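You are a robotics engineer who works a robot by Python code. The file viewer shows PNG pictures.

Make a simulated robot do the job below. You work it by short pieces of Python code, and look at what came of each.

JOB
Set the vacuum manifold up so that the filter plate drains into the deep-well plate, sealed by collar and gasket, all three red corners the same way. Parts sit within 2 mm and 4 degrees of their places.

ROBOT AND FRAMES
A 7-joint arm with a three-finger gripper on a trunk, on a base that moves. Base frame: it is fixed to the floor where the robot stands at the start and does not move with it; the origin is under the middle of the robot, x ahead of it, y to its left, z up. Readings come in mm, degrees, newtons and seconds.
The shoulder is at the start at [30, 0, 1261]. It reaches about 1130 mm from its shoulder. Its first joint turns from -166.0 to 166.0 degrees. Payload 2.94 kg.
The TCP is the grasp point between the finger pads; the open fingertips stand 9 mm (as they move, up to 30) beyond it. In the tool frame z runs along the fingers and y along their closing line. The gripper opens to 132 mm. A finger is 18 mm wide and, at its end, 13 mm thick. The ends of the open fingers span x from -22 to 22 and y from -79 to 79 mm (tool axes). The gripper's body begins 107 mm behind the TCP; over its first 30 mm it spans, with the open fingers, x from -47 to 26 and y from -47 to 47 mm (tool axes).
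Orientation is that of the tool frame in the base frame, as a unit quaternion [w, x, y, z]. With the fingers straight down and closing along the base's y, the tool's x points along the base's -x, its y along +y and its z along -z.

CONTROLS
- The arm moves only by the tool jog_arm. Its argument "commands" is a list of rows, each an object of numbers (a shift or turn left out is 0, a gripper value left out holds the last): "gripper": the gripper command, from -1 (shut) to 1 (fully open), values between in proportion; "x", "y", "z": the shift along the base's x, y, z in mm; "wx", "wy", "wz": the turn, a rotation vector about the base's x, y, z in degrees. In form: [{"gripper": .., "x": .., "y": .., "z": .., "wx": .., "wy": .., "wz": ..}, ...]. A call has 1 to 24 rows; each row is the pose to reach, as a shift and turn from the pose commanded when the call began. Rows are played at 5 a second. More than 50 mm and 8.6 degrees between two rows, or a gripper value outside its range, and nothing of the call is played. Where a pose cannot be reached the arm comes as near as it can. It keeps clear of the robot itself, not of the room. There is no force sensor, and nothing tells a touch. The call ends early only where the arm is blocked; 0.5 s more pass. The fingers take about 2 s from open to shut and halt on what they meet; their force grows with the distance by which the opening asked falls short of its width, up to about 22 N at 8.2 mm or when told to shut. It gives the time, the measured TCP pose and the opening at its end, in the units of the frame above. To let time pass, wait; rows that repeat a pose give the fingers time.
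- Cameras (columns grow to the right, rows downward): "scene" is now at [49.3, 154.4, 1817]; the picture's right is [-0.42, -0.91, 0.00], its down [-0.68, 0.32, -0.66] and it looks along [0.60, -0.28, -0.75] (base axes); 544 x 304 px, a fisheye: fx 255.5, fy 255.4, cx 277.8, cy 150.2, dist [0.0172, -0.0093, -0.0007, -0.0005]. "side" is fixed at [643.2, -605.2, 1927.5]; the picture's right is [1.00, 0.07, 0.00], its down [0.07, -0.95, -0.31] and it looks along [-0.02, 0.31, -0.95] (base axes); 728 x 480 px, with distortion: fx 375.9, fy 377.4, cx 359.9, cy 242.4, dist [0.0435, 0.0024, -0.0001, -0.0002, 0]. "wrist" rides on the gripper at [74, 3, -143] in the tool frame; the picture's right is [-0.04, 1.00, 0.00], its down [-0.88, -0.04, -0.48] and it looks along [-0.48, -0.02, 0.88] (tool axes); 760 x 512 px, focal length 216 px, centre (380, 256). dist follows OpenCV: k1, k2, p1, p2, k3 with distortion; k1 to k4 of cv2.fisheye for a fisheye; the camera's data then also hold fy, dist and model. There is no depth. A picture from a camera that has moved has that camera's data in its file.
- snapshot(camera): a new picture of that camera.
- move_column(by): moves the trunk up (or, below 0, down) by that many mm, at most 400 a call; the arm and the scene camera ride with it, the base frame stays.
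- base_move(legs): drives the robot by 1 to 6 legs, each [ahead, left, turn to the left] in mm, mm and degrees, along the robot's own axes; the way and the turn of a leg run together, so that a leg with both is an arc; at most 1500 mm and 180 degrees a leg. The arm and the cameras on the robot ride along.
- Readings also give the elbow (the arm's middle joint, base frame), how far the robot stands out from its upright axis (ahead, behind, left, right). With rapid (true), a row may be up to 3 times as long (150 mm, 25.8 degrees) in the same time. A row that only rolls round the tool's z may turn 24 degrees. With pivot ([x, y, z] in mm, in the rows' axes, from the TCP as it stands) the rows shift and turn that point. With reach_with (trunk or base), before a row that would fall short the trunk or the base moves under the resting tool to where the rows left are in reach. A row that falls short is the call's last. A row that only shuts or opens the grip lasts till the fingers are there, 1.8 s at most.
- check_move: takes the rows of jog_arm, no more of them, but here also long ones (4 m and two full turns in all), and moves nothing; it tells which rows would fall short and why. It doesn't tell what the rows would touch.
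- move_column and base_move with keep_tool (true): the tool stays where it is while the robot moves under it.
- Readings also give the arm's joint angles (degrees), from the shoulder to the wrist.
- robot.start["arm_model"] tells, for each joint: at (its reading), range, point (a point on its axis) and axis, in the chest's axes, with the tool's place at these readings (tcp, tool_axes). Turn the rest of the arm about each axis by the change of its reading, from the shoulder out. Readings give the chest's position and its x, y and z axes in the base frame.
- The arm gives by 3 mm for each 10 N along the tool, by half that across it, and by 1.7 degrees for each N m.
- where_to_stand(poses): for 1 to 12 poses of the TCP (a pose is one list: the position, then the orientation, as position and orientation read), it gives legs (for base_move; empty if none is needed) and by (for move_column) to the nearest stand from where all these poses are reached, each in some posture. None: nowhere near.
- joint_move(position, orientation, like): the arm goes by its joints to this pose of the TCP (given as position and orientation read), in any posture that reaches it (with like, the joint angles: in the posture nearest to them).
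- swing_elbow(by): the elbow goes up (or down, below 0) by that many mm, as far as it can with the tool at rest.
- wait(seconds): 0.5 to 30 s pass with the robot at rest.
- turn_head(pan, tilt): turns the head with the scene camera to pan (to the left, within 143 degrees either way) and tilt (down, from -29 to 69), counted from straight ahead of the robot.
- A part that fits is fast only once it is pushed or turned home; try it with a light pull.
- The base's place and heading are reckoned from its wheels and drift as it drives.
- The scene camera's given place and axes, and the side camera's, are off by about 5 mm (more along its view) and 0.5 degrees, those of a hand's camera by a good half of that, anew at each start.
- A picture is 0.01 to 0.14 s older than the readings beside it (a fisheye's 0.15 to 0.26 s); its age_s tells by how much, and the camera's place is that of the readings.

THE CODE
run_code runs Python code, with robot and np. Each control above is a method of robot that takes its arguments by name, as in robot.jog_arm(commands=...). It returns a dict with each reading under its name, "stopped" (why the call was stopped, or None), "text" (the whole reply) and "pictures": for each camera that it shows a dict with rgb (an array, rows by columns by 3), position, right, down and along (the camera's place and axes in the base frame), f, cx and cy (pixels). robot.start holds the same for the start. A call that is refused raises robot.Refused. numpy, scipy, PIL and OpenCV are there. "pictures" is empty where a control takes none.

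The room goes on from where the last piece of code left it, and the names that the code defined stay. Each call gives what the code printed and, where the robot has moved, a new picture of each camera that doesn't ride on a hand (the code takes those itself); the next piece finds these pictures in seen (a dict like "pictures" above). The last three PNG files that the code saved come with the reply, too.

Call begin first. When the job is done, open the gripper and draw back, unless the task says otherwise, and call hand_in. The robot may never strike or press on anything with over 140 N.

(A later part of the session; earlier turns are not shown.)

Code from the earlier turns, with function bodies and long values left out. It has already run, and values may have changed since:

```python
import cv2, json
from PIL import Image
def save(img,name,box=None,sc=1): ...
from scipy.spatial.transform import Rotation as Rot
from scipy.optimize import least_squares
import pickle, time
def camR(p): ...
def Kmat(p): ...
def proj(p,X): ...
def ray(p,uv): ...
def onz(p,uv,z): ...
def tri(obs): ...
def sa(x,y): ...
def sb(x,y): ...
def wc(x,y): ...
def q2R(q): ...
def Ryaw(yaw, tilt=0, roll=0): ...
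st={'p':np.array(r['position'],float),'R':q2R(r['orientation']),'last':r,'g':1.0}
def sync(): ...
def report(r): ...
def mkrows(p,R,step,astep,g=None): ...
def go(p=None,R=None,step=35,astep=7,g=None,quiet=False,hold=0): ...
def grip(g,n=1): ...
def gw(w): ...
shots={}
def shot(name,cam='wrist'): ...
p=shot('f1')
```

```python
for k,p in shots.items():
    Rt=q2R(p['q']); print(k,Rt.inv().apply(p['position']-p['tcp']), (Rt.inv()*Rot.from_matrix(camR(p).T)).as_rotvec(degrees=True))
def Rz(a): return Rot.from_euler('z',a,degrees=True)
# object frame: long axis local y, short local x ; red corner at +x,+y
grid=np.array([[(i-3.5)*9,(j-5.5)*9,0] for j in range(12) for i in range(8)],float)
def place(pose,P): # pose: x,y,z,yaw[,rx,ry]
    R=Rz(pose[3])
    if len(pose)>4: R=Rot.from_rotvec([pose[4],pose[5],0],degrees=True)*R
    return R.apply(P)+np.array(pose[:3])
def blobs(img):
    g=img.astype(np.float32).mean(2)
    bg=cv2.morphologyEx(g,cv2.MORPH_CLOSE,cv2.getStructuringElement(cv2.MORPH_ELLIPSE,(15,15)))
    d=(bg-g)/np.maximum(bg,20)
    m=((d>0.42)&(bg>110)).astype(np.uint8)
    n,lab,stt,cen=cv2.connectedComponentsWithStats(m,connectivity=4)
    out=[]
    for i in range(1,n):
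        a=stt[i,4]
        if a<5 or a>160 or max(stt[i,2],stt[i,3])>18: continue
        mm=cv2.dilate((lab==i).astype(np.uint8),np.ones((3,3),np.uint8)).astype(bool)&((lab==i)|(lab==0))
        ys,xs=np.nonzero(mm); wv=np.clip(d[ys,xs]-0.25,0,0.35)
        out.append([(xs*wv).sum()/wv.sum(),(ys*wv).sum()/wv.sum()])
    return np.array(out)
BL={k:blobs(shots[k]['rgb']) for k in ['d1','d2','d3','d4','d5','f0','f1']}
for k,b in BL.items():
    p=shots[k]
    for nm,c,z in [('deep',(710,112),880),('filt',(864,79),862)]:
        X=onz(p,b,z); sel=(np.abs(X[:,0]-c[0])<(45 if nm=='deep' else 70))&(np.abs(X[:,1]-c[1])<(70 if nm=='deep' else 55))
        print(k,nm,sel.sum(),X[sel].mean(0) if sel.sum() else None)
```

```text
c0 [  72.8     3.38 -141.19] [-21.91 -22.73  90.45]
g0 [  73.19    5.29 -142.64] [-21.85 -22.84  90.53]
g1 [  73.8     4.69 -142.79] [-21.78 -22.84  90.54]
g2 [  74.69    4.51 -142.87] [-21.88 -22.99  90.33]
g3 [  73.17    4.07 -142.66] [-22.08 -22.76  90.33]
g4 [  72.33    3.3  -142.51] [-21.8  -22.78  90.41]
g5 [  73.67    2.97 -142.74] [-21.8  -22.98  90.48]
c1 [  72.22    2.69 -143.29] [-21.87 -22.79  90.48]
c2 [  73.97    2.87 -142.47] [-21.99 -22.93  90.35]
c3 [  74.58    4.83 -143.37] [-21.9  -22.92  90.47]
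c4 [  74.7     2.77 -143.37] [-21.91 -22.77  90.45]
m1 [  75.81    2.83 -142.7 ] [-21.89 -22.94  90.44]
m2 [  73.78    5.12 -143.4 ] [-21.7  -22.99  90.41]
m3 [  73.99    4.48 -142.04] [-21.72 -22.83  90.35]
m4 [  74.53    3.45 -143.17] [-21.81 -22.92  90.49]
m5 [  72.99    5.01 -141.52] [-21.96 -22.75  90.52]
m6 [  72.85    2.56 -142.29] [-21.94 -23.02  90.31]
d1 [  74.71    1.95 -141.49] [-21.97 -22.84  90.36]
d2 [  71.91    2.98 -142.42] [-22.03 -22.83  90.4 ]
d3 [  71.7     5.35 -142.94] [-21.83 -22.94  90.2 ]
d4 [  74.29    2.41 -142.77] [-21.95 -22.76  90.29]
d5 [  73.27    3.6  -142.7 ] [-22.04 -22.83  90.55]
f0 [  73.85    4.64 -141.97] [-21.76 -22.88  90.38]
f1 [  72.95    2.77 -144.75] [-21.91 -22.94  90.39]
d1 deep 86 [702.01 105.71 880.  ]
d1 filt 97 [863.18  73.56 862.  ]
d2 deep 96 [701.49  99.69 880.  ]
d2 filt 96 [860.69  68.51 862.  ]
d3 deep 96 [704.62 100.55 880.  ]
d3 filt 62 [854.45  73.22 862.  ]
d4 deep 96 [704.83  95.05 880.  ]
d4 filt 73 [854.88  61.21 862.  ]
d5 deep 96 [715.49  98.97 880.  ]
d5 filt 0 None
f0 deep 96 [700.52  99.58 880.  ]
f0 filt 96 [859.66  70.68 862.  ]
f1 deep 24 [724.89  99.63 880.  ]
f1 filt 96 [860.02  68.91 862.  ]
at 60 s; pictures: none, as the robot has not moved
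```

```python
from scipy.spatial import cKDTree
def match_grid(p,b,pose,it=4):
    # returns idx pairs using homography refinement
    X=onz(p,b,pose[2]); L=Rz(pose[3]).inv().apply(X-np.array(pose[:3]))
    sel=(np.abs(L[:,0])<48)&(np.abs(L[:,1])<68)
    if sel.sum()<60: return None
    bb=b[sel]; 
    pose=list(pose); pose[0],pose[1]=X[sel].mean(0)[:2]
    uv=proj(p,place(pose,grid))
    for _ in range(it):
        d,i=cKDTree(bb).query(uv); ok=d<3.5
        H,_m=cv2.findHomography(grid[ok,:2],bb[i[ok]],cv2.RANSAC,1.5)
        uv=cv2.perspectiveTransform(grid[None,:,:2],H)[0]
    d,i=cKDTree(bb).query(uv); ok=d<0.8
    return grid[ok],bb[i[ok]],np.sqrt((d[ok]**2).mean())
OBS={}
for k,nm in [('d1','deep'),('d2','deep'),('d3','deep'),('d4','deep'),('d5','deep'),('f0','deep'),('d1','filt'),('d2','filt'),('f0','filt'),('f1','filt')]:
    pose=[703,99,884,3] if nm=='deep' else [860,69,864,-86]
    m=match_grid(shots[k],BL[k],pose)
    print(k,nm,len(m[0]),m[2]); OBS[(k,nm)]=m[:2]
    p=shots[k]
    f=lambda v:(proj(p,place(v,m[0]))-m[1]).ravel()
    o=least_squares(f,pose+[0,0]); print('   ',o.x,np.sqrt((o.fun**2).mean()))
```

```text
d1 deep 83 0.06559299648815536
    [702.7   88.95 891.16   1.06  -0.13  -0.01] 0.04641644366344448
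d2 deep 96 0.049566883812913826
    [702.    96.51 890.81   0.95   0.     0.13] 0.03594354870625335
d3 deep 96 0.04085702745858506
    [701.76  99.6  891.13   1.1    0.02   0.27] 0.033293776128713246
d4 deep 96 0.04049202160749854
    [703.39  99.3  890.43   0.63   0.33  -0.07] 0.03045670033949537
d5 deep 96 0.07825674130324915
    [703.5   99.82 890.58   0.91   0.26   0.34] 0.05625036884538331
f0 deep 96 0.050671150139088836
    [702.76  98.83 889.89   1.19   0.37   0.26] 0.03910292413940721
d1 filt 96 0.05157866182017325
    [858.67  70.02 866.72 -86.92  -0.08   0.01] 0.03721266629390049
d2 filt 96 0.04992405465950747
    [858.04  67.98 865.98 -87.02   0.1    0.17] 0.035697517954533305
f0 filt 96 0.05404186874209128
    [858.52  70.8  864.88 -86.86   0.14   0.29] 0.03912557020063853
f1 filt 96 0.07003908292255422
    [858.05  69.23 867.8  -87.06   0.04  -0.13] 0.05475389987069281
at 60 s; pictures: none, as the robot has not moved
```

```python
def match_grid2(p,b,pose,it=4,thr=3.0):
    uv=proj(p,place(pose,grid))
    for _ in range(it):
        d,i=cKDTree(b).query(uv); ok=d<thr
        H,_m=cv2.findHomography(grid[ok,:2],b[i[ok]],cv2.RANSAC,1.0)
        uv=cv2.perspectiveTransform(grid[None,:,:2],H)[0]
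    d,i=cKDTree(b).query(uv); ok=d<0.5
    return grid[ok],b[i[ok]]
OBS[('d1','deep')]=match_grid2(shots['d1'],BL['d1'],[702.7,97.95,891.1,1.06]); print(len(OBS[('d1','deep')][0]))
camT=np.mean([q2R(p['q']).inv().apply(p['position']-p['tcp']) for p in shots.values()],0)
camRt=Rot.concatenate([q2R(p['q']).inv()*Rot.from_matrix(camR(p).T) for p in shots.values()]).mean()
print(camT,camRt.as_matrix().T)
def corr(p,he,e=np.zeros(6),src='cam'):
    # he: shift in tool axes, rot in camera axes ; e: per-shot noise, base axes about the TCP
    if src=='cam':
        Rc=Rot.from_matrix(camR(p).T); Rt=Rc*camRt.inv(); t=p['position']-Rt.apply(camT)
    else:
        Rt=q2R(p['q']); t=p['tcp']
    Rt=Rot.from_rotvec(e[3:],degrees=True)*Rt; t=t+e[:3]
    Rc=Rt*camRt*Rot.from_rotvec(he[3:6],degrees=True)
    M=Rc.as_matrix()
    return dict(position=t+Rt.apply(camT+he[:3]),right=M[:,0],down=M[:,1],along=M[:,2],f=p['f']+(he[6] if len(he)>6 else 0),cx=p['cx']-0.5,cy=p['cy']-0.5,rgb=p['rgb'],Rt=Rt,t=t)
keys=sorted({k for k,_ in OBS})
for src in ['cam','tcp']:
    def f(v):
        he=v[:7]; P={'deep':v[7:11],'filt':v[11:15]}; E=v[15:].reshape(-1,6); res=[]
        for (k,nm),(G,uv) in OBS.items():
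            res.append((proj(corr(shots[k],he,E[keys.index(k)],src),place(P[nm],G))-uv).ravel()/0.1)
        res.append((E/np.array([.6,.6,.6,.12,.12,.12])).ravel()); res.append(he/np.array([3,3,3,.3,.3,.3,1]))
        return np.concatenate(res)
    o=least_squares(f,np.r_[np.zeros(7),703,99,890,1,858,69,866,-87,np.zeros(6*len(keys))])
    print(src,o.cost,o.x[:7],o.x[7:11],o.x[11:15]); print(o.x[15:].reshape(-1,6))
    C=np.linalg.inv(o.jac.T@o.jac); print('sd',np.sqrt(np.diag(C))[:15])
```

```text
86
[  73.57    3.69 -142.67] [[-0.04  1.    0.  ]
 [-0.88 -0.04 -0.48]
 [-0.47 -0.02  0.88]]
cam 188.51887317858817 [-0.2  -0.52 -1.82 -0.07 -0.33  0.01  0.02] [703.33  97.97 893.03   0.83] [859.17  68.99 869.07 -87.18]
[[-0.49  0.08 -0.47 -0.04  0.08 -0.06]
 [ 0.18  0.7  -0.02 -0.13  0.03 -0.  ]
 [ 0.18 -0.98 -0.36  0.01 -0.02 -0.14]
 [ 0.55  0.11  0.32 -0.08  0.03  0.3 ]
 [-0.12 -0.51 -0.07 -0.17 -0.12  0.09]
 [-0.79 -0.27  1.67 -0.01 -0.2  -0.22]
 [ 0.49  0.88 -1.08  0.06  0.22 -0.01]]
sd [0.36 0.39 1.12 0.05 0.09 0.11 0.12 0.3  0.32 1.13 0.14 0.3  0.42 1.13 0.14]
tcp 195.96437768192345 [-0.51 -1.57 -4.15 -0.1  -0.28 -0.02  0.03] [703.32  96.82 895.32   0.83] [859.16  67.84 871.34 -87.18]
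[[ 0.12 -0.86 -1.93 -0.04  0.1  -0.04]
 [-0.42  0.97 -0.26 -0.09  0.11 -0.02]
 [ 0.32  0.7  -0.1  -0.05 -0.07  0.  ]
 [-0.02 -0.05  0.3  -0.04  0.02  0.39]
 [ 0.85 -0.56  0.21  0.   -0.15 -0.  ]
 [-1.73  0.13  0.79 -0.11 -0.11 -0.26]
 [ 0.87 -0.32  0.99  0.    0.18 -0.05]]
sd [0.36 0.39 1.12 0.05 0.09 0.11 0.12 0.3  0.32 1.13 0.14 0.3  0.42 1.13 0.14]
at 60 s; pictures: none, as the robot has not moved
```

```python
HE=np.array([-0.35,-1.0,-2.5,-0.08,-0.3,0,0])
def both(p,he,e=np.zeros(6)):
    Rc=Rot.from_matrix(camR(p).T); Rt1=Rc*camRt.inv(); t1=p['position']-Rt1.apply(camT)
    Rt=Rot.concatenate([Rt1,q2R(p['q'])]).mean(); t=(t1+p['tcp'])/2
    return Rt,t
def C(k,e=np.zeros(6),he=None):
    p=shots[k]; he=HE if he is None else he
    if 'Rt0' not in p: p['Rt0'],p['t0']=both(p,he)
    Rt=Rot.from_rotvec(e[3:],degrees=True)*p['Rt0']; t=p['t0']+e[:3]
    M=(Rt*camRt*Rot.from_rotvec(he[3:6],degrees=True)).as_matrix()
    return dict(position=t+Rt.apply(camT+he[:3]),right=M[:,0],down=M[:,1],along=M[:,2],f=p['f'],cx=p['cx']-0.5,cy=p['cy']-0.5,rgb=p['rgb'],Rt=Rt,t=t)
def camR(p):
    R=np.array([p['right'],p['down'],p['along']],float)
    if 'Rt' in p: return R
    u,s_,vt=np.linalg.svd(R); return u@vt
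def px(x,y,x0,y0,sc): return (x0+(x+.5)/sc-.5,y0+(y+.5)/sc-.5)
A=lambda x,y:px(x,y,200,40,4); B=lambda x,y:px(x,y,200,80,4); D=lambda x,y:px(x,y,160,80,3)
T=lambda *o:print(tri([(C(k),uv) for k,uv in o]))
print('rim outer')
T(('m1',A(917,435)),('m6',A(586,953)),('m4',D(828,533)))
T(('m1',A(479,465)),('m6',A(930,936)),('m4',D(870,333)))
T(('m1',A(568,975)),('m6',A(960,370)),('m4',D(402,360)))
T(('m1',A(897,960)),('m6',A(495,408)),('m4',D(488,548)))
print('rim inner')
T(('m1',A(892,461)),('m6',A(605,934)))
T(('m1',A(587,955)),('m6',A(927,401)))
print('base')
T(('m1',A(1052,268)),('m6',A(511,1022)),('m4',D(881,554)))
T(('m1',A(337,324)),('m6',A(1011,995)),('m4',D(998,216)))
T(('m1',A(531,1165)),('m4',D(59,278)))
print('hole'); T(('m1',A(717,737)),('m6',A(741,701)),('m4',D(644,447)))
print('collar outer')
T(('c1',A(432,367)),('c2',A(443,945)),('c4',B(935,820)))
T(('c1',A(1016,343)),('c2',A(350,490)),('c4',B(597,830)))
T(('c1',A(945,995)),('c2',A(1090,464)),('c4',B(487,461)))
T(('c1',A(536,1003)),('c2',A(1019,934)),('c4',B(1064,436)))
print('recess')
T(('c1',A(514,443)),('c2',A(489,897)),('c4',B(897,799)))
T(('c1',A(935,428)),('c2',A(427,559)),('c4',B(636,806)))
T(('c1',A(893,951)),('c2',A(1014,542)),('c4',B(569,512)))
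T(('c1',A(580,958)),('c2',A(971,888)),('c4',B(976,499)))
print('opening')
T(('c1',A(559,486)),('c2',A(526,858)))
T(('c1',A(892,474)),('c2',A(484,583)))
T(('c1',A(868,910)),('c2',A(960,569)))
T(('c1',A(606,915)),('c2',A(932,850)))
print('gasket')
T(('g1',B(412,396)),('g4',B(976,294)),('g5',B(940,500)))
T(('g1',B(997,322)),('g4',B(906,807)),('g5',B(865,826)))
T(('g1',B(985,682)),('g4',B(595,804)),('g5',B(609,826)))
T(('g1',B(502,729)),('g4',B(558,288)),('g5',B(561,499)))
print('rest')
T(('g1',B(528,293)),('g4',B(1026,437)),('g5',B(981,590)))
T(('g1',B(870,741)),('g4',B(523,702)),('g5',B(544,760)))
```

```text
rim outer
(array([ 743.13, -164.24,  876.25]), [array([ 0.9, -0.6]), array([0.8, 0.3]), array([-0.8, -0.1])])
(array([ 645.6 , -171.46,  876.58]), [array([0.4, 0.3]), array([ 0.2, -0. ]), array([ 0.4, -0.1])])
(array([ 654.95, -310.35,  876.3 ]), [array([ 0.6, -0.1]), array([0.5, 0.6]), array([-0.6, -0.1])])
(array([ 752.71, -303.98,  876.12]), [array([0.4, 0.3]), array([ 0.6, -0.3]), array([ 0.4, -0.1])])
rim inner
(array([ 738.07, -170.03,  874.35]), [array([0.4, 0. ]), array([ 0.3, -0. ])])
(array([ 660.49, -305.08,  873.44]), [array([ 0.5, -0. ]), array([ 0.7, -0. ])])
base
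(array([ 769.71, -133.14,  868.48]), [array([ 1.6, -0.5]), array([1. , 0.1]), array([-0.5, -0.1])])
(array([ 615.78, -144.17,  867.72]), [array([0.6, 0.3]), array([0.2, 0.2]), array([ 0.2, -0.2])])
(array([ 632.63, -399.62,  868.48]), [array([-0. ,  0.1]), array([ 0.2, -0.1])])
hole
(array([ 699.39, -237.67,  869.48]), [array([0.7, 0.4]), array([ 0.6, -0.1]), array([ 0.4, -0.1])])
collar outer
(array([ 684.94, -738.32,  908.69]), [array([-0.4, -0.5]), array([0.4, 0.5]), array([-0.6, -0.1])])
(array([ 570.74, -715.74,  909.31]), [array([0.4, 0.8]), array([-0.9,  0.5]), array([ 0. , -0.3])])
(array([ 600.58, -562.04,  910.33]), [array([-0.1,  0.2]), array([-0.5,  0.3]), array([-0.4, -0.1])])
(array([ 714.39, -583.31,  909.6 ]), [array([-0.1, -0.1]), array([ 0.1, -0.1]), array([-0.1,  0.1])])
recess
(array([ 673.28, -721.25,  908.26]), [array([ 0., -0.]), array([-0.1,  0.5]), array([-0.4, -0.2])])
(array([ 587.83, -704.73,  908.53]), [array([0. , 0.2]), array([-0.3,  0.5]), array([-0.3, -0.1])])
(array([ 612.41, -578.7 ,  909.74]), [array([0.4, 0.6]), array([-0.9,  0.1]), array([ 0.4, -0.4])])
(array([ 697.34, -595.2 ,  909.74]), [array([0.1, 0.2]), array([-0.3,  0.2]), array([-0.2, -0.2])])
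opening
(array([ 668.47, -711.1 ,  897.92]), [array([ 0.2, -0.2]), array([0.2, 0.2])])
(array([ 596.15, -697.06,  898.12]), [array([-0.2,  0.2]), array([-0.2, -0.1])])
(array([ 617.33, -587.99,  900.35]), [array([-0.2,  0.2]), array([-0.2, -0.2])])
(array([ 689.08, -602.14,  900.26]), [array([ 0.1, -0.1]), array([0.1, 0.1])])
gasket
(array([ 804.34, -634.26,  866.41]), [array([-0.4, -1.1]), array([-0.5, -0.6]), array([-0.6,  0.6])])
(array([ 795.13, -507.89,  866.28]), [array([-0.2, -1.5]), array([-0.3, -0.5]), array([-0.7,  0.6])])
(array([ 879.56, -502.3 ,  866.32]), [array([-0.4, -1.9]), array([-0.1, -0.6]), array([-1.3,  1.2])])
(array([ 888.24, -628.51,  866.48]), [array([-0.4, -1.4]), array([ 0.4, -0.5]), array([-2. ,  1.1])])
rest
(array([ 785.55, -606.52,  862.46]), [array([-0.3, -1. ]), array([-0.3, -0.4]), array([-0.6,  0.4])])
(array([ 899.06, -530.05,  861.67]), [array([-0.1, -1.5]), array([ 0.1, -0.8]), array([-1.3,  1.2])])
at 60 s; pictures: none, as the robot has not moved
```

```python
from scipy.ndimage import map_coordinates, gaussian_filter
def rect(w,l,z=0,y0=0,x0=0):
    c=np.array([[x0+w/2,y0+l/2,z],[x0-w/2,y0+l/2,z],[x0-w/2,y0-l/2,z],[x0+w/2,y0-l/2,z]])
    return [(c[i],c[(i+1)%4]) for i in range(4)]   # +y, -x, -y, +x sides ; CCW from above
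# mask of the open gripper
def polymask(polys):
    m=np.zeros((512,760),np.uint8)
    for q in polys: cv2.fillPoly(m,[np.array(q,np.int32)],1)
    return m
MOPEN=polymask([[(0,512),(90,512),(190,390),(215,375),(178,325),(180,303),(222,275),(248,250),(280,234),(300,234),(305,262),(268,315),(250,335),(270,370),(285,360),(480,354),(500,335),(475,295),(460,270),(462,212),(490,210),(525,223),(560,245),(600,268),(610,295),(570,375),(690,512)]])
def chan(img,kind):
    f=img.astype(np.float32)
    if kind=='gray': return f.mean(2)
    if kind=='red': return f[...,0]-f[...,2]
    if kind=='blue': return f[...,2]-f[...,0]
def find_edges(cam,segs,pols,kind='gray',rng=2.5,mask=None,thr=6,margin=4,sp=2.0):
    # segs world; pol=+1: channel is higher on the left side (inside of a CCW rect) ; 0 any
    g=gaussian_filter(chan(cam['rgb'],kind),0.5); out=[]
    for si,((a,b),pol) in enumerate(zip(segs,pols)):
        if pol is None: continue
        if min((a-cam['position'])@cam['along'],(b-cam['position'])@cam['along'])<20: continue
        ua,ub=proj(cam,[a,b]); L=np.linalg.norm(ub-ua); n=int(min(60,L/sp))
        if n<3: continue
        Lm=np.linalg.norm(b-a); ts=np.linspace(margin/Lm,1-margin/Lm,n)
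        U=proj(cam,a+np.outer(ts,b-a)); d=(ub-ua)/L; nn=np.array([d[1],-d[0]])  # left side seen from above
        ss=np.arange(-rng-1,rng+1.01,0.25)
        for t,u in zip(ts,U):
            if not(6<u[0]<g.shape[1]-7 and 6<u[1]<g.shape[0]-7): continue
            if mask is not None and mask[int(u[1]),int(u[0])]: continue
            pr=np.mean([map_coordinates(g,((u+k*d)[None]+ss[:,None]*nn)[:,::-1].T,order=1) for k in(-1,0,1)],0)
            gr=pr[4:]-pr[:-4]; sc=ss[2:-2]
            gr=gr*pol if pol else np.abs(gr)
            i=np.argmax(gr)
            if i<2 or i>len(gr)-3 or gr[i]<thr: continue
            w=np.clip(gr-0.6*gr[i],0,None); lo=i;hi=i
            while lo>0 and w[lo-1]>0: lo-=1
            while hi<len(w)-1 and w[hi+1]>0: hi+=1
            s0=(w[lo:hi+1]*sc[lo:hi+1]).sum()/w[lo:hi+1].sum()
            out.append([si,t,*(u+s0*nn),*nn])
    return np.array(out).reshape(-1,6)
def edge_res(cam,segs,E):
    if len(E)==0: return np.zeros(0)
    S=np.array(segs); i=E[:,0].astype(int); X=S[i,0]+(S[i,1]-S[i,0])*E[:,1:2]
    return ((proj(cam,X)-E[:,2:4])*E[:,4:6]).sum(1)
def W(pose,segs):
    P=place(pose,np.array(segs).reshape(-1,3)).reshape(-1,2,3); return P
# models
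def man_segs(d): # rim outer w,l ; inner w,l ; base w, ytop, ybot, dz
    return rect(d[0],d[1])+rect(d[2],d[3])+rect(d[4],d[5]-d[6],-d[7],(d[5]+d[6])/2)
def col_segs(d): return rect(d[0],d[1])+rect(d[2],d[3])+rect(d[4],d[5],-d[6])
def gas_segs(d): return rect(d[0],d[1])+rect(d[2],d[3])
def outward_visible(cam,seg,inner=False):
    # True if the side wall below this top edge faces the camera
    a,b=seg; d=b-a; n=np.array([d[1],-d[0],0]); n=n/np.linalg.norm(n)
    if inner: n=-n
    return (cam['position']-a)@n>0
M={'man':dict(pose=[699.1,-237.5,876.3,3.9],d=[98,139,88,129,154,99,-157,7],segs=man_segs),
   'col':dict(pose=[642.6,-649.8,909.4,-11],d=[116,157.5,87,129,73.5,111,10],segs=col_segs),
   'gas':dict(pose=[841.8,-568.2,866.4,4.0],d=[84.5,126.6,73,111],segs=gas_segs)}
def pols_for(nm,cam,S):
    if nm=='man': return [1]*4+[-1]*4+[(None if outward_visible(cam,s_) else -1) for s_ in S[8:]]
    if nm=='col': return [(None if outward_visible(cam,s_) else 1) for s_ in S[:4]]+[-1]*4+[-1]*4
    if nm=='gas': return [(None if outward_visible(cam,s_) else 1) for s_ in S[:4]]+[(None if outward_visible(cam,s_,True) else -1) for s_ in S[4:]]
KIND={'man':'gray','col':'gray','gas':'red'}
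def draw(cam,segsl,name,E=None,box=(200,40,560,360),sc=4,col=(0,255,0)):
    img=cv2.resize(cam['rgb'][box[1]:box[3],box[0]:box[2]],None,fx=sc,fy=sc,interpolation=cv2.INTER_CUBIC)
    tf=lambda u:tuple(np.round(((np.array(u)-box[:2]+.5)*sc-.5)*16).astype(int).tolist())
    cols=[(0,255,0),(255,0,255),(0,200,255),(255,255,0)]
    for j,segs in enumerate(segsl):
        for a,b in segs:
            ua,ub=proj(cam,[a,b]); cv2.line(img,tf(ua),tf(ub),cols[j%4],1,cv2.LINE_AA,4)
    if E is not None:
        for e in E: cv2.circle(img,tf(e[2:4]),24,(255,0,0),-1,cv2.LINE_AA,4)
    Image.fromarray(img).save(name)
VIEWS={'man':['m1','m2','m3','m4','m5','m6'],'col':['c0','c1','c2','c3','c4'],'gas':['g0','g1','g2','g3','g4','g5']}
EE={k:np.zeros(6) for k in shots}; ED={}
def detect(rng):
    for nm,ks in VIEWS.items():
        S=W(M[nm]['pose'],M[nm]['segs'](M[nm]['d']))
        for k in ks:
            cam=C(k,EE[k]); ED[(k,nm)]=find_edges(cam,S,pols_for(nm,cam,S),KIND[nm],rng,MOPEN)
detect(3)
for nm,k,fn in [('man','m6','a.png'),('col','c1','b.png'),('gas','g4','c.png')]:
    draw(C(k),[W(M[nm]['pose'],M[nm]['segs'](M[nm]['d']))],fn,ED[(k,nm)],sc=3)
print({k:len(v) for k,v in ED.items()})
```

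```text
{('m1', 'man'): 644, ('m2', 'man'): 568, ('m3', 'man'): 597, ('m4', 'man'): 485, ('m5', 'man'): 573, ('m6', 'man'): 606, ('c0', 'col'): 396, ('c1', 'col'): 558, ('c2', 'col'): 532, ('c3', 'col'): 545, ('c4', 'col'): 301, ('g0', 'gas'): 146, ('g1', 'gas'): 207, ('g2', 'gas'): 197, ('g3', 'gas'): 186, ('g4', 'gas'): 202, ('g5', 'gas'): 154}
at 60 s; pictures: a.png, b.png, c.png
```

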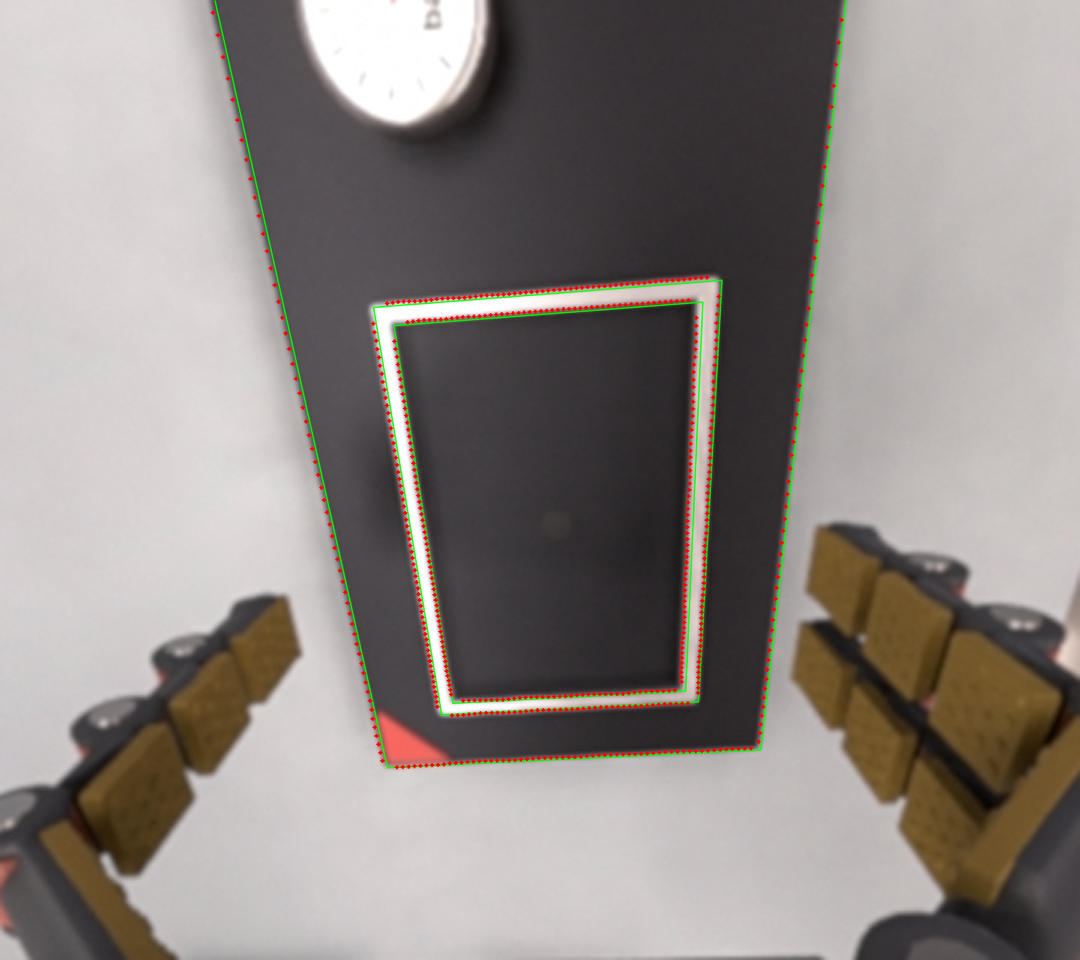

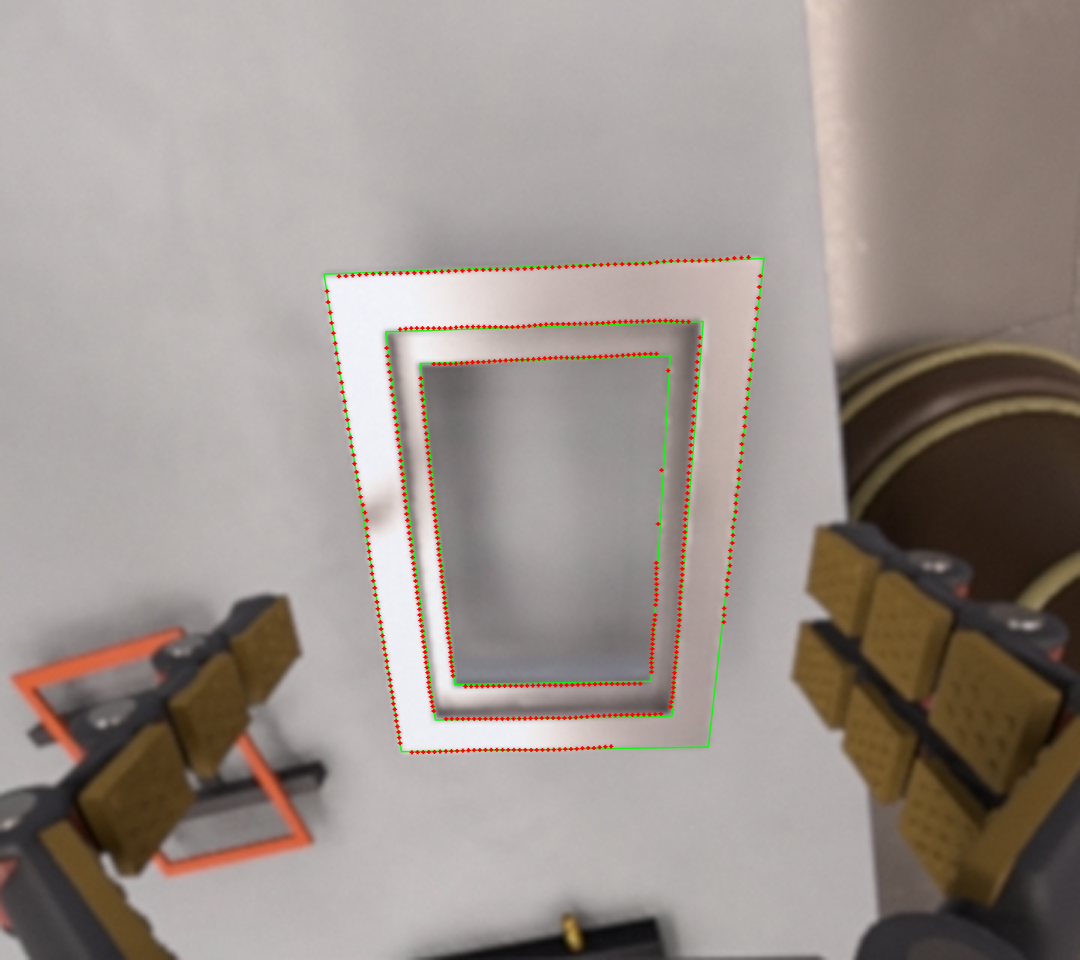

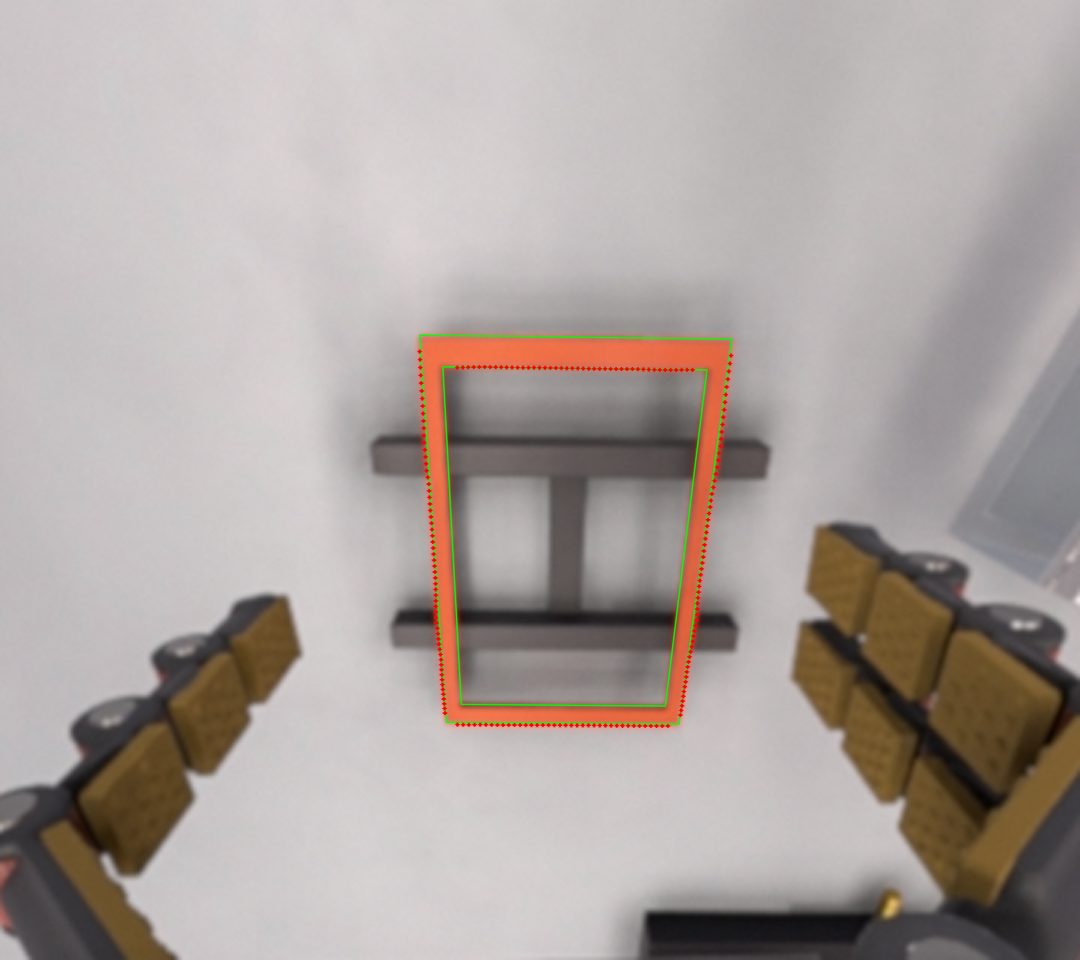

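```python
from scipy.sparse import lil_matrix
PL={'deep':np.array([703.3,97.9,893,0.85]),'filt':np.array([859.2,69,869,-87.2])}
def BA():
    global HE
    ks=sorted({k for k,_ in ED}|{k for k,_ in OBS}); nms=list(M)
    v0=[HE[:6],PL['deep'],PL['filt']]
    for nm in nms: v0+=[M[nm]['pose'],M[nm]['d']]
    v0+=[EE[k] for k in ks]; sizes=np.cumsum([len(a) for a in v0])[:-1]
    def unpack(v):
        q=np.split(v,sizes); return q[0],{'deep':q[1],'filt':q[2]},{nm:(q[3+2*i],q[4+2*i]) for i,nm in enumerate(nms)},dict(zip(ks,q[3+2*len(nms):]))
    def f(v):
        he,P,O,E=unpack(v); cams={k:C(k,E[k],he) for k in ks}; res=[]
        for (k,nm),(G,uv) in OBS.items(): res.append((proj(cams[k],place(P[nm],G))-uv).ravel()/0.2)
        SS={nm:W(O[nm][0],M[nm]['segs'](O[nm][1])) for nm in nms}
        for (k,nm),e in ED.items():
            r_=edge_res(cams[k],SS[nm],e); res.append(np.sign(r_)*np.sqrt(np.log1p((r_/0.4)**2))*0.4/0.8)
        res+= [E[k]/np.array([.5,.5,.5,.1,.1,.1]) for k in ks]; res.append(he/np.array([3,3,3,.3,.3,.3]))
        return np.concatenate(res)
    o=least_squares(f,np.concatenate(v0),max_nfev=25)
    he,P,O,E=unpack(o.x); HE=he; PL.update(P); EE.update(E)
    for nm in nms: M[nm]['pose'],M[nm]['d']=O[nm]
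    sd=np.sqrt(np.diag(np.linalg.inv(o.jac.T@o.jac)))
    print('HE',HE,sd[:6]); print(PL)
    for nm in nms: print(nm,M[nm]['pose'],M[nm]['d'])
    print('noise',np.array(list(E.values())).std(0))
    for (k,nm),e in ED.items():
        r_=edge_res(C(k,EE[k]),W(M[nm]['pose'],M[nm]['segs'](M[nm]['d'])),e); print(k,nm,round(np.median(np.abs(r_))*1.48,2),end='; ')
t=time.time(); BA(); detect(1.5); BA(); print(time.time()-t)
```

```text
HE [-0.13 -0.96 -3.47 -0.13 -0.35  0.  ] [0.23 0.28 0.72 0.04 0.08 0.1 ]
{'deep': array([703.25,  97.32, 894.73,   0.81]), 'filt': array([859.06,  68.29, 870.76, -87.21])}
man [ 699.18 -237.56  876.23    4.01] [  98.87  140.55   86.89  129.58  155.54   99.9  -160.14    8.32]
col [ 642.41 -649.75  909.78  -11.  ] [117.09 158.16  87.5  129.95  73.75 111.67   8.63]
gas [ 842.46 -568.26  867.8     3.86] [ 85.2  127.13  74.02 111.46]
noise [0.56 0.46 0.52 0.05 0.05 0.12]
m1 man 0.22; m2 man 0.17; m3 man 0.17; m4 man 0.19; m5 man 0.12; m6 man 0.27; c0 col 0.26; c1 col 0.37; c2 col 0.21; c3 col 0.22; c4 col 0.4; g0 gas 0.07; g1 gas 0.1; g2 gas 0.1; g3 gas 0.09; g4 gas 0.16; g5 gas 0.2; HE [-0.13 -0.96 -3.46 -0.13 -0.34  0.  ] [0.23 0.28 0.72 0.04 0.08 0.1 ]
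{'deep': array([703.25,  97.32, 894.72,   0.81]), 'filt': array([859.06,  68.29, 870.75, -87.2 ])}
man [ 699.18 -237.56  876.21    4.02] [  98.87  140.56   86.9   129.58  155.55   99.91 -160.18    8.33]
col [ 642.42 -649.75  909.57  -10.99] [117.25 158.29  87.63 130.08  73.78 111.73   8.53]
gas [ 842.46 -568.26  867.78    3.86] [ 85.2  127.14  74.03 111.47]
noise [0.56 0.46 0.53 0.05 0.05 0.12]
m1 man 0.22; m2 man 0.17; m3 man 0.16; m4 man 0.19; m5 man 0.11; m6 man 0.27; c0 col 0.26; c1 col 0.37; c2 col 0.2; c3 col 0.23; c4 col 0.41; g0 gas 0.08; g1 gas 0.1; g2 gas 0.11; g3 gas 0.1; g4 gas 0.16; g5 gas 0.21; 43.71767997741699
at 60 s; pictures: none, as the robot has not moved
```

```python
D4=lambda x,y:px(x,y,160,80,4)
def local(pose,X): return Rz(pose[3]).inv().apply(X-np.array(pose[:3]))
def onplane(k,uv,pose,axis,val):
    cam=C(k,EE.get(k,np.zeros(6))); o=local(pose,cam['position']); d=Rz(pose[3]).inv().apply(ray(cam,uv)[0]); t=(val-o[axis])/d[axis]; return o+t*d
print('deep top'); 
for k,pts in [('d1',[(722,457),(1125,451),(1040,777),(781,781)]),('d5',[(509,501),(1105,494),(1046,724),(607,729)])]:
    print([onplane(k,D4(*q),PL['deep'],2,0) for q in pts])
print('deep bottom',[onplane('d1',D4(*q),PL['deep'],1,-63.9) for q in [(738,338),(1096,332),(736,345),(1099,338)]],[onplane('d5',D4(*q),PL['deep'],0,-42.75) for q in [(550,374),(1079,369),(546,384),(1083,378)]])
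print('filt top',[onplane('f1',B(*q),PL['filt'],2,0) for q in [(461,271),(862,255),(843,768),(542,775)]])
print('filt bottom',[onplane('d1',D4(*q),PL['filt'],0,42.75) for q in [(497,288),(200,303),(477,340)]])
print('collar bottom',[onplane('c4',B(*q),M['col']['pose'],1,78.8) for q in [(521,306),(1005,288),(494,422),(1058,402),(487,461)]])
print('collar inner bottom',[onplane('c4',B(*q),M['col']['pose'],2,-60) for q in [(521,306),(1005,288),(560,337),(970,322)]])
print('base bottom',[onplane('m4',D(*q),M['man']['pose'],0,-77.7) for q in [(92,245),(977,184),(998,216)]])
print('gasket',[onplane('g5',B(*q),M['gas']['pose'],1,-63.4) for q in [(750,493),(750,501)]])
print('rest',[onplane('g5',B(*q),M['gas']['pose'],2,-4) for q in [(509,590),(981,590),(511,616),(977,616),(542,743),(934,743),(544,760),(932,760)]])
print('rest',[onplane('g4',B(*q),M['gas']['pose'],2,-4) for q in [(495,432),(1026,437),(499,471),(1021,477),(521,672),(985,677),(523,702),(981,707)]])
save(shots['d1']['rgb'],'a.png',(100,130,460,290),4)
save(shots['c4']['rgb'],'b.png',(310,140,480,300),8)
save(shots['g5']['rgb'],'c.png',(310,180,460,300),9)
```

```text
deep top
[array([ 41.28, -62.4 ,   0.  ]), array([-41.37, -62.81,   0.  ]), array([-41.8 ,  62.78,   0.  ]), array([41.51, 63.54,  0.  ])]
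[array([-41.37, -61.9 ,   0.  ]), array([-42.36,  62.67,   0.  ]), array([41.58, 63.22,  0.  ]), array([ 42.83, -63.07,   0.  ])]
deep bottom [array([ 41.59, -63.9 , -42.2 ]), array([-42.07, -63.9 , -43.12]), array([ 41.79, -63.9 , -39.24]), array([-42.36, -63.9 , -40.54])] [array([-42.75, -62.49, -43.58]), array([-42.75,  63.48, -44.47]), array([-42.75, -62.54, -39.54]), array([-42.75,  63.9 , -40.79])]
filt top [array([ 41.25, -62.54,   0.  ]), array([-41.77, -62.38,   0.  ]), array([-41.72,  62.65,   0.  ]), array([41.4 , 62.42,  0.  ])]
filt bottom [array([ 42.75, -63.42, -18.55]), array([ 42.75,   3.82, -17.9 ]), array([ 42.75, -64.76,   2.68])]
collar bottom [array([-57.93,  78.8 , -57.41]), array([ 59.03,  78.8 , -58.  ]), array([-57.82,  78.8 , -11.27]), array([ 60.51,  78.8 , -11.9 ]), array([-57.37,  78.8 ,   1.66])]
collar inner bottom [array([-58.55,  77.4 , -60.  ]), array([ 59.7 ,  77.72, -60.  ]), array([-50.44,  68.96, -60.  ]), array([ 52.94,  69.26, -60.  ])]
base bottom [array([ -77.7 , -157.74,  -24.77]), array([-77.7 ,  98.6 , -24.42]), array([-77.7 ,  98.79,  -6.99])]
gasket [array([ -0.01, -63.4 ,  -3.  ]), array([  0.12, -63.4 ,   0.03])]
rest [array([ 58.  , -34.85,  -4.  ]), array([-58.64, -34.39,  -4.  ]), array([ 58.93, -26.32,  -4.  ]), array([-59.67, -25.72,  -4.  ]), array([58.17, 24.  , -4.  ]), array([-58.67,  25.28,  -4.  ]), array([58.7 , 32.07, -4.  ]), array([-59.67,  33.47,  -4.  ])]
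rest [array([ 59.25, -33.9 ,  -4.  ]), array([-58.92, -34.33,  -4.  ]), array([ 59.29, -25.3 ,  -4.  ]), array([-59.39, -25.46,  -4.  ]), array([59.19, 25.51, -4.  ]), array([-59.31,  25.47,  -4.  ]), array([59.5 , 34.19, -4.  ]), array([-59.66,  34.21,  -4.  ])]
at 60 s; pictures: a.png, b.png, c.png
```

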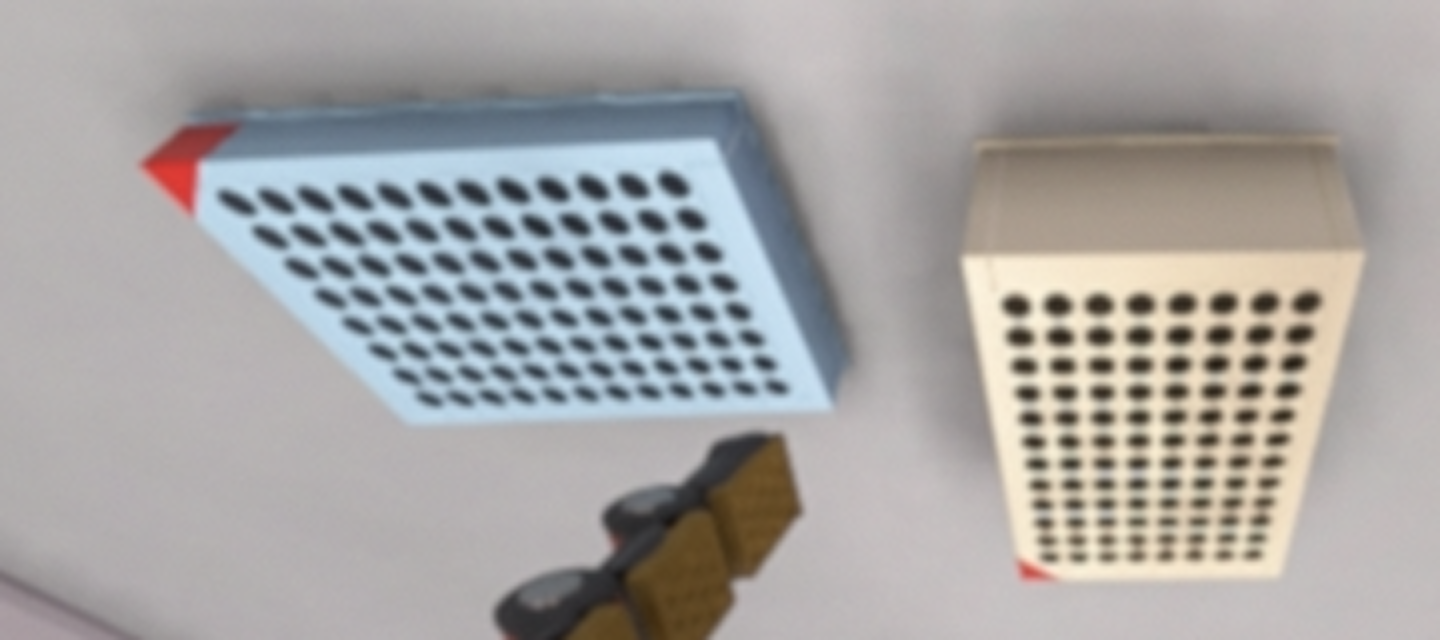

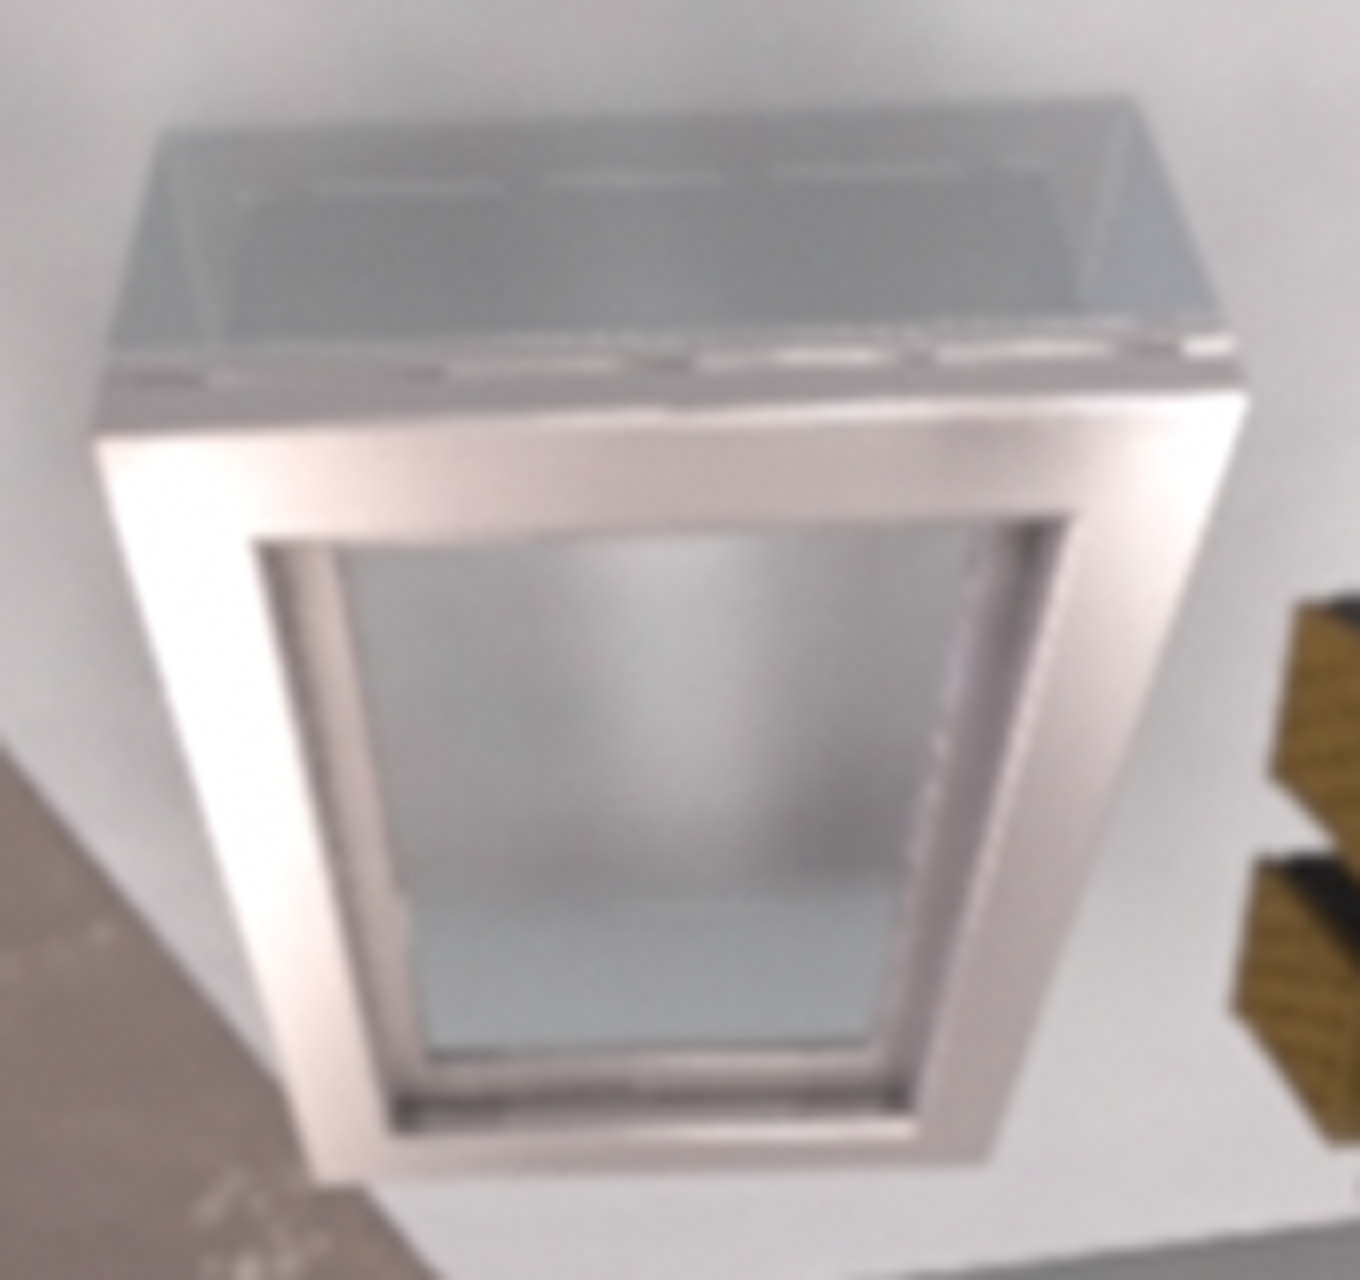

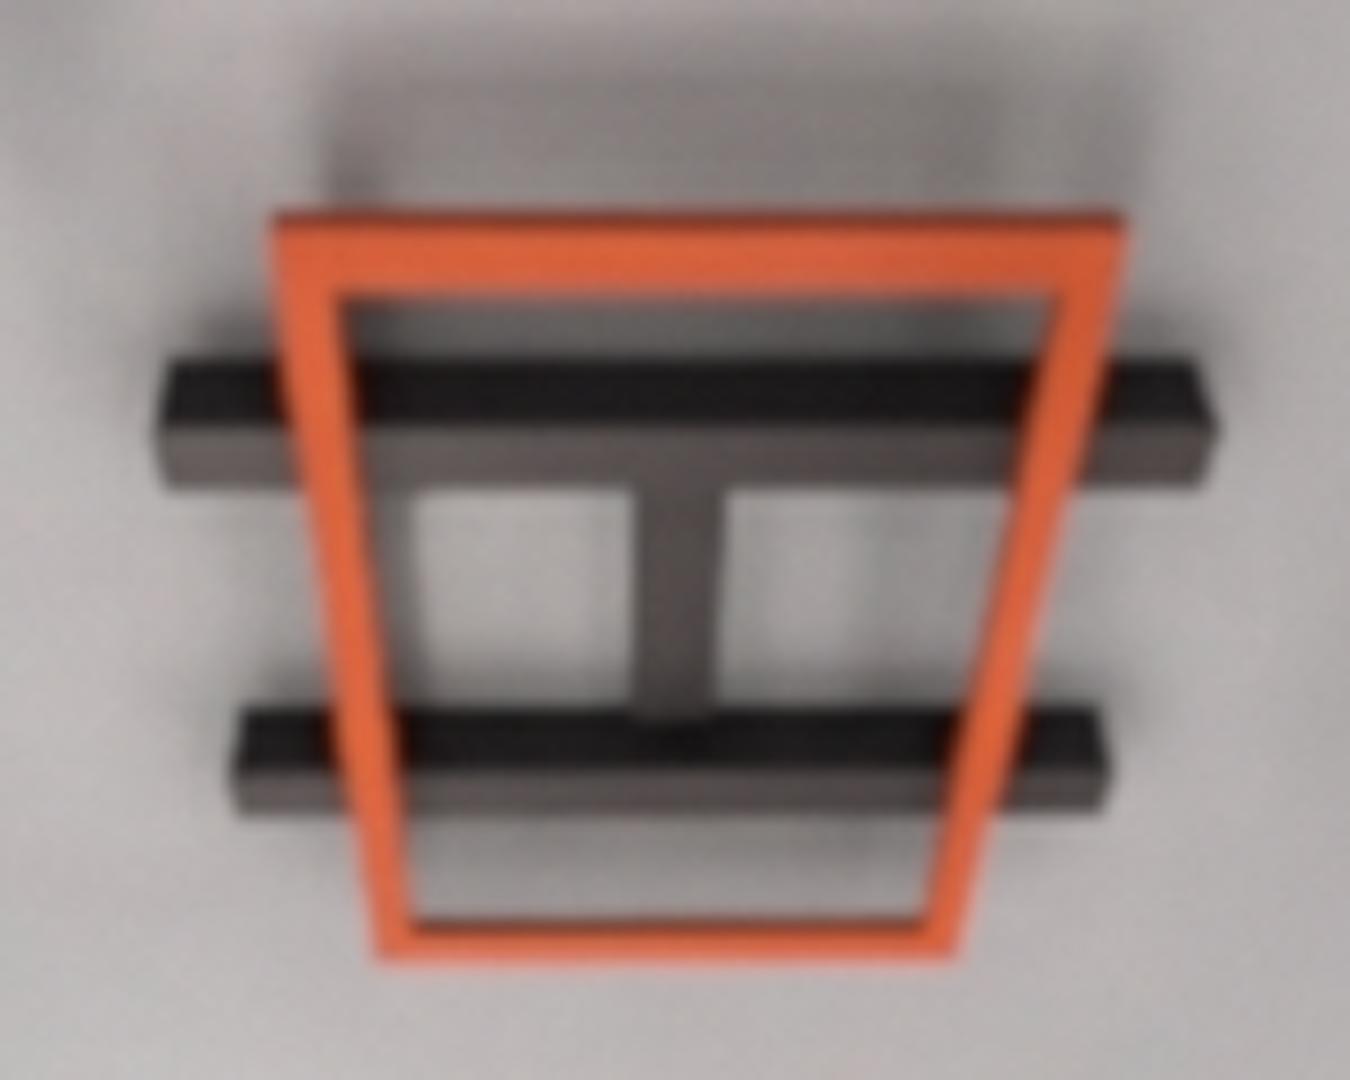

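```python
go([830,60,1000],Ryaw(3))
go([703,-60,1000],Ryaw(91))
ims=[]
for wv in [132,118,100,85,70,0]:
    grip(gw(wv),1); 
    if wv!=132: r=robot.wait(seconds=0.5); st['last']=r
    p=shot('w%d'%wv); print(wv,p['gw'])
    ims.append(cv2.resize(p['rgb'][190:380,200:600],None,fx=2,fy=2,interpolation=cv2.INTER_CUBIC))
save(np.vstack([np.hstack(ims[0:2]),np.hstack(ims[2:4]),np.hstack(ims[4:6])]),'a.png')
grip(1)
```

```text
pos [829.8, 61.0, 1000.5] dcmd [-0.2  1.   0.5] yaw/p/r [ 3.44 -0.46 -0.22] dR [-0.22 -0.46  0.44] grip 132.0 stopped None chestz 1246.8 t 60.7
pos [702.2, -58.2, 1000.5] dcmd [-0.8  1.8  0.5] yaw/p/r [91.22 -0.32  0.33] dR [ 0.33 -0.32  0.21] grip 132.0 stopped None chestz 1246.1 t 64.5
pos [702.4, -58.1, 1000.2] dcmd [-0.6  1.9  0.2] yaw/p/r [91.22 -0.32  0.33] dR [ 0.33 -0.32  0.21] grip 132.0 stopped None chestz 1246.1 t 64.7
132 132.0
pos [702.6, -58.2, 1000.5] dcmd [-0.4  1.8  0.5] yaw/p/r [91.21 -0.16  0.16] dR [ 0.16 -0.16  0.21] grip 118.1 stopped None chestz 1246.1 t 65.5
118 118.1
pos [702.1, -60.0, 1001.1] dcmd [-0.9  0.   1.1] yaw/p/r [91.38 -0.16  0.  ] dR [ 0.   -0.16  0.38] grip 100.1 stopped None chestz 1246.1 t 66.8
100 100.1
pos [702.0, -60.6, 1000.3] dcmd [-1.  -0.6  0.3] yaw/p/r [91.38 -0.16  0.  ] dR [ 0.   -0.16  0.38] grip 84.8 stopped None chestz 1246.1 t 68.1
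85 84.8
pos [701.5, -58.6, 1001.6] dcmd [-1.5  1.4  1.6] yaw/p/r [91.38 -0.08 -0.08] dR [-0.08 -0.08  0.38] grip 69.8 stopped None chestz 1246.1 t 69.4
70 69.8
pos [701.6, -58.5, 1001.1] dcmd [-1.4  1.5  1.1] yaw/p/r [91.3   0.    0.16] dR [0.16 0.   0.3 ] grip 0.2 stopped None chestz 1246.1 t 71.3
0 0.2
pos [702.8, -58.5, 1000.2] dcmd [-0.2  1.5  0.2] yaw/p/r [91.46 -0.24 -0.08] dR [-0.08 -0.24  0.46] grip 132.2 stopped None chestz 1246.1 t 74.0
at 74 s; pictures: scene, side, a.png
```

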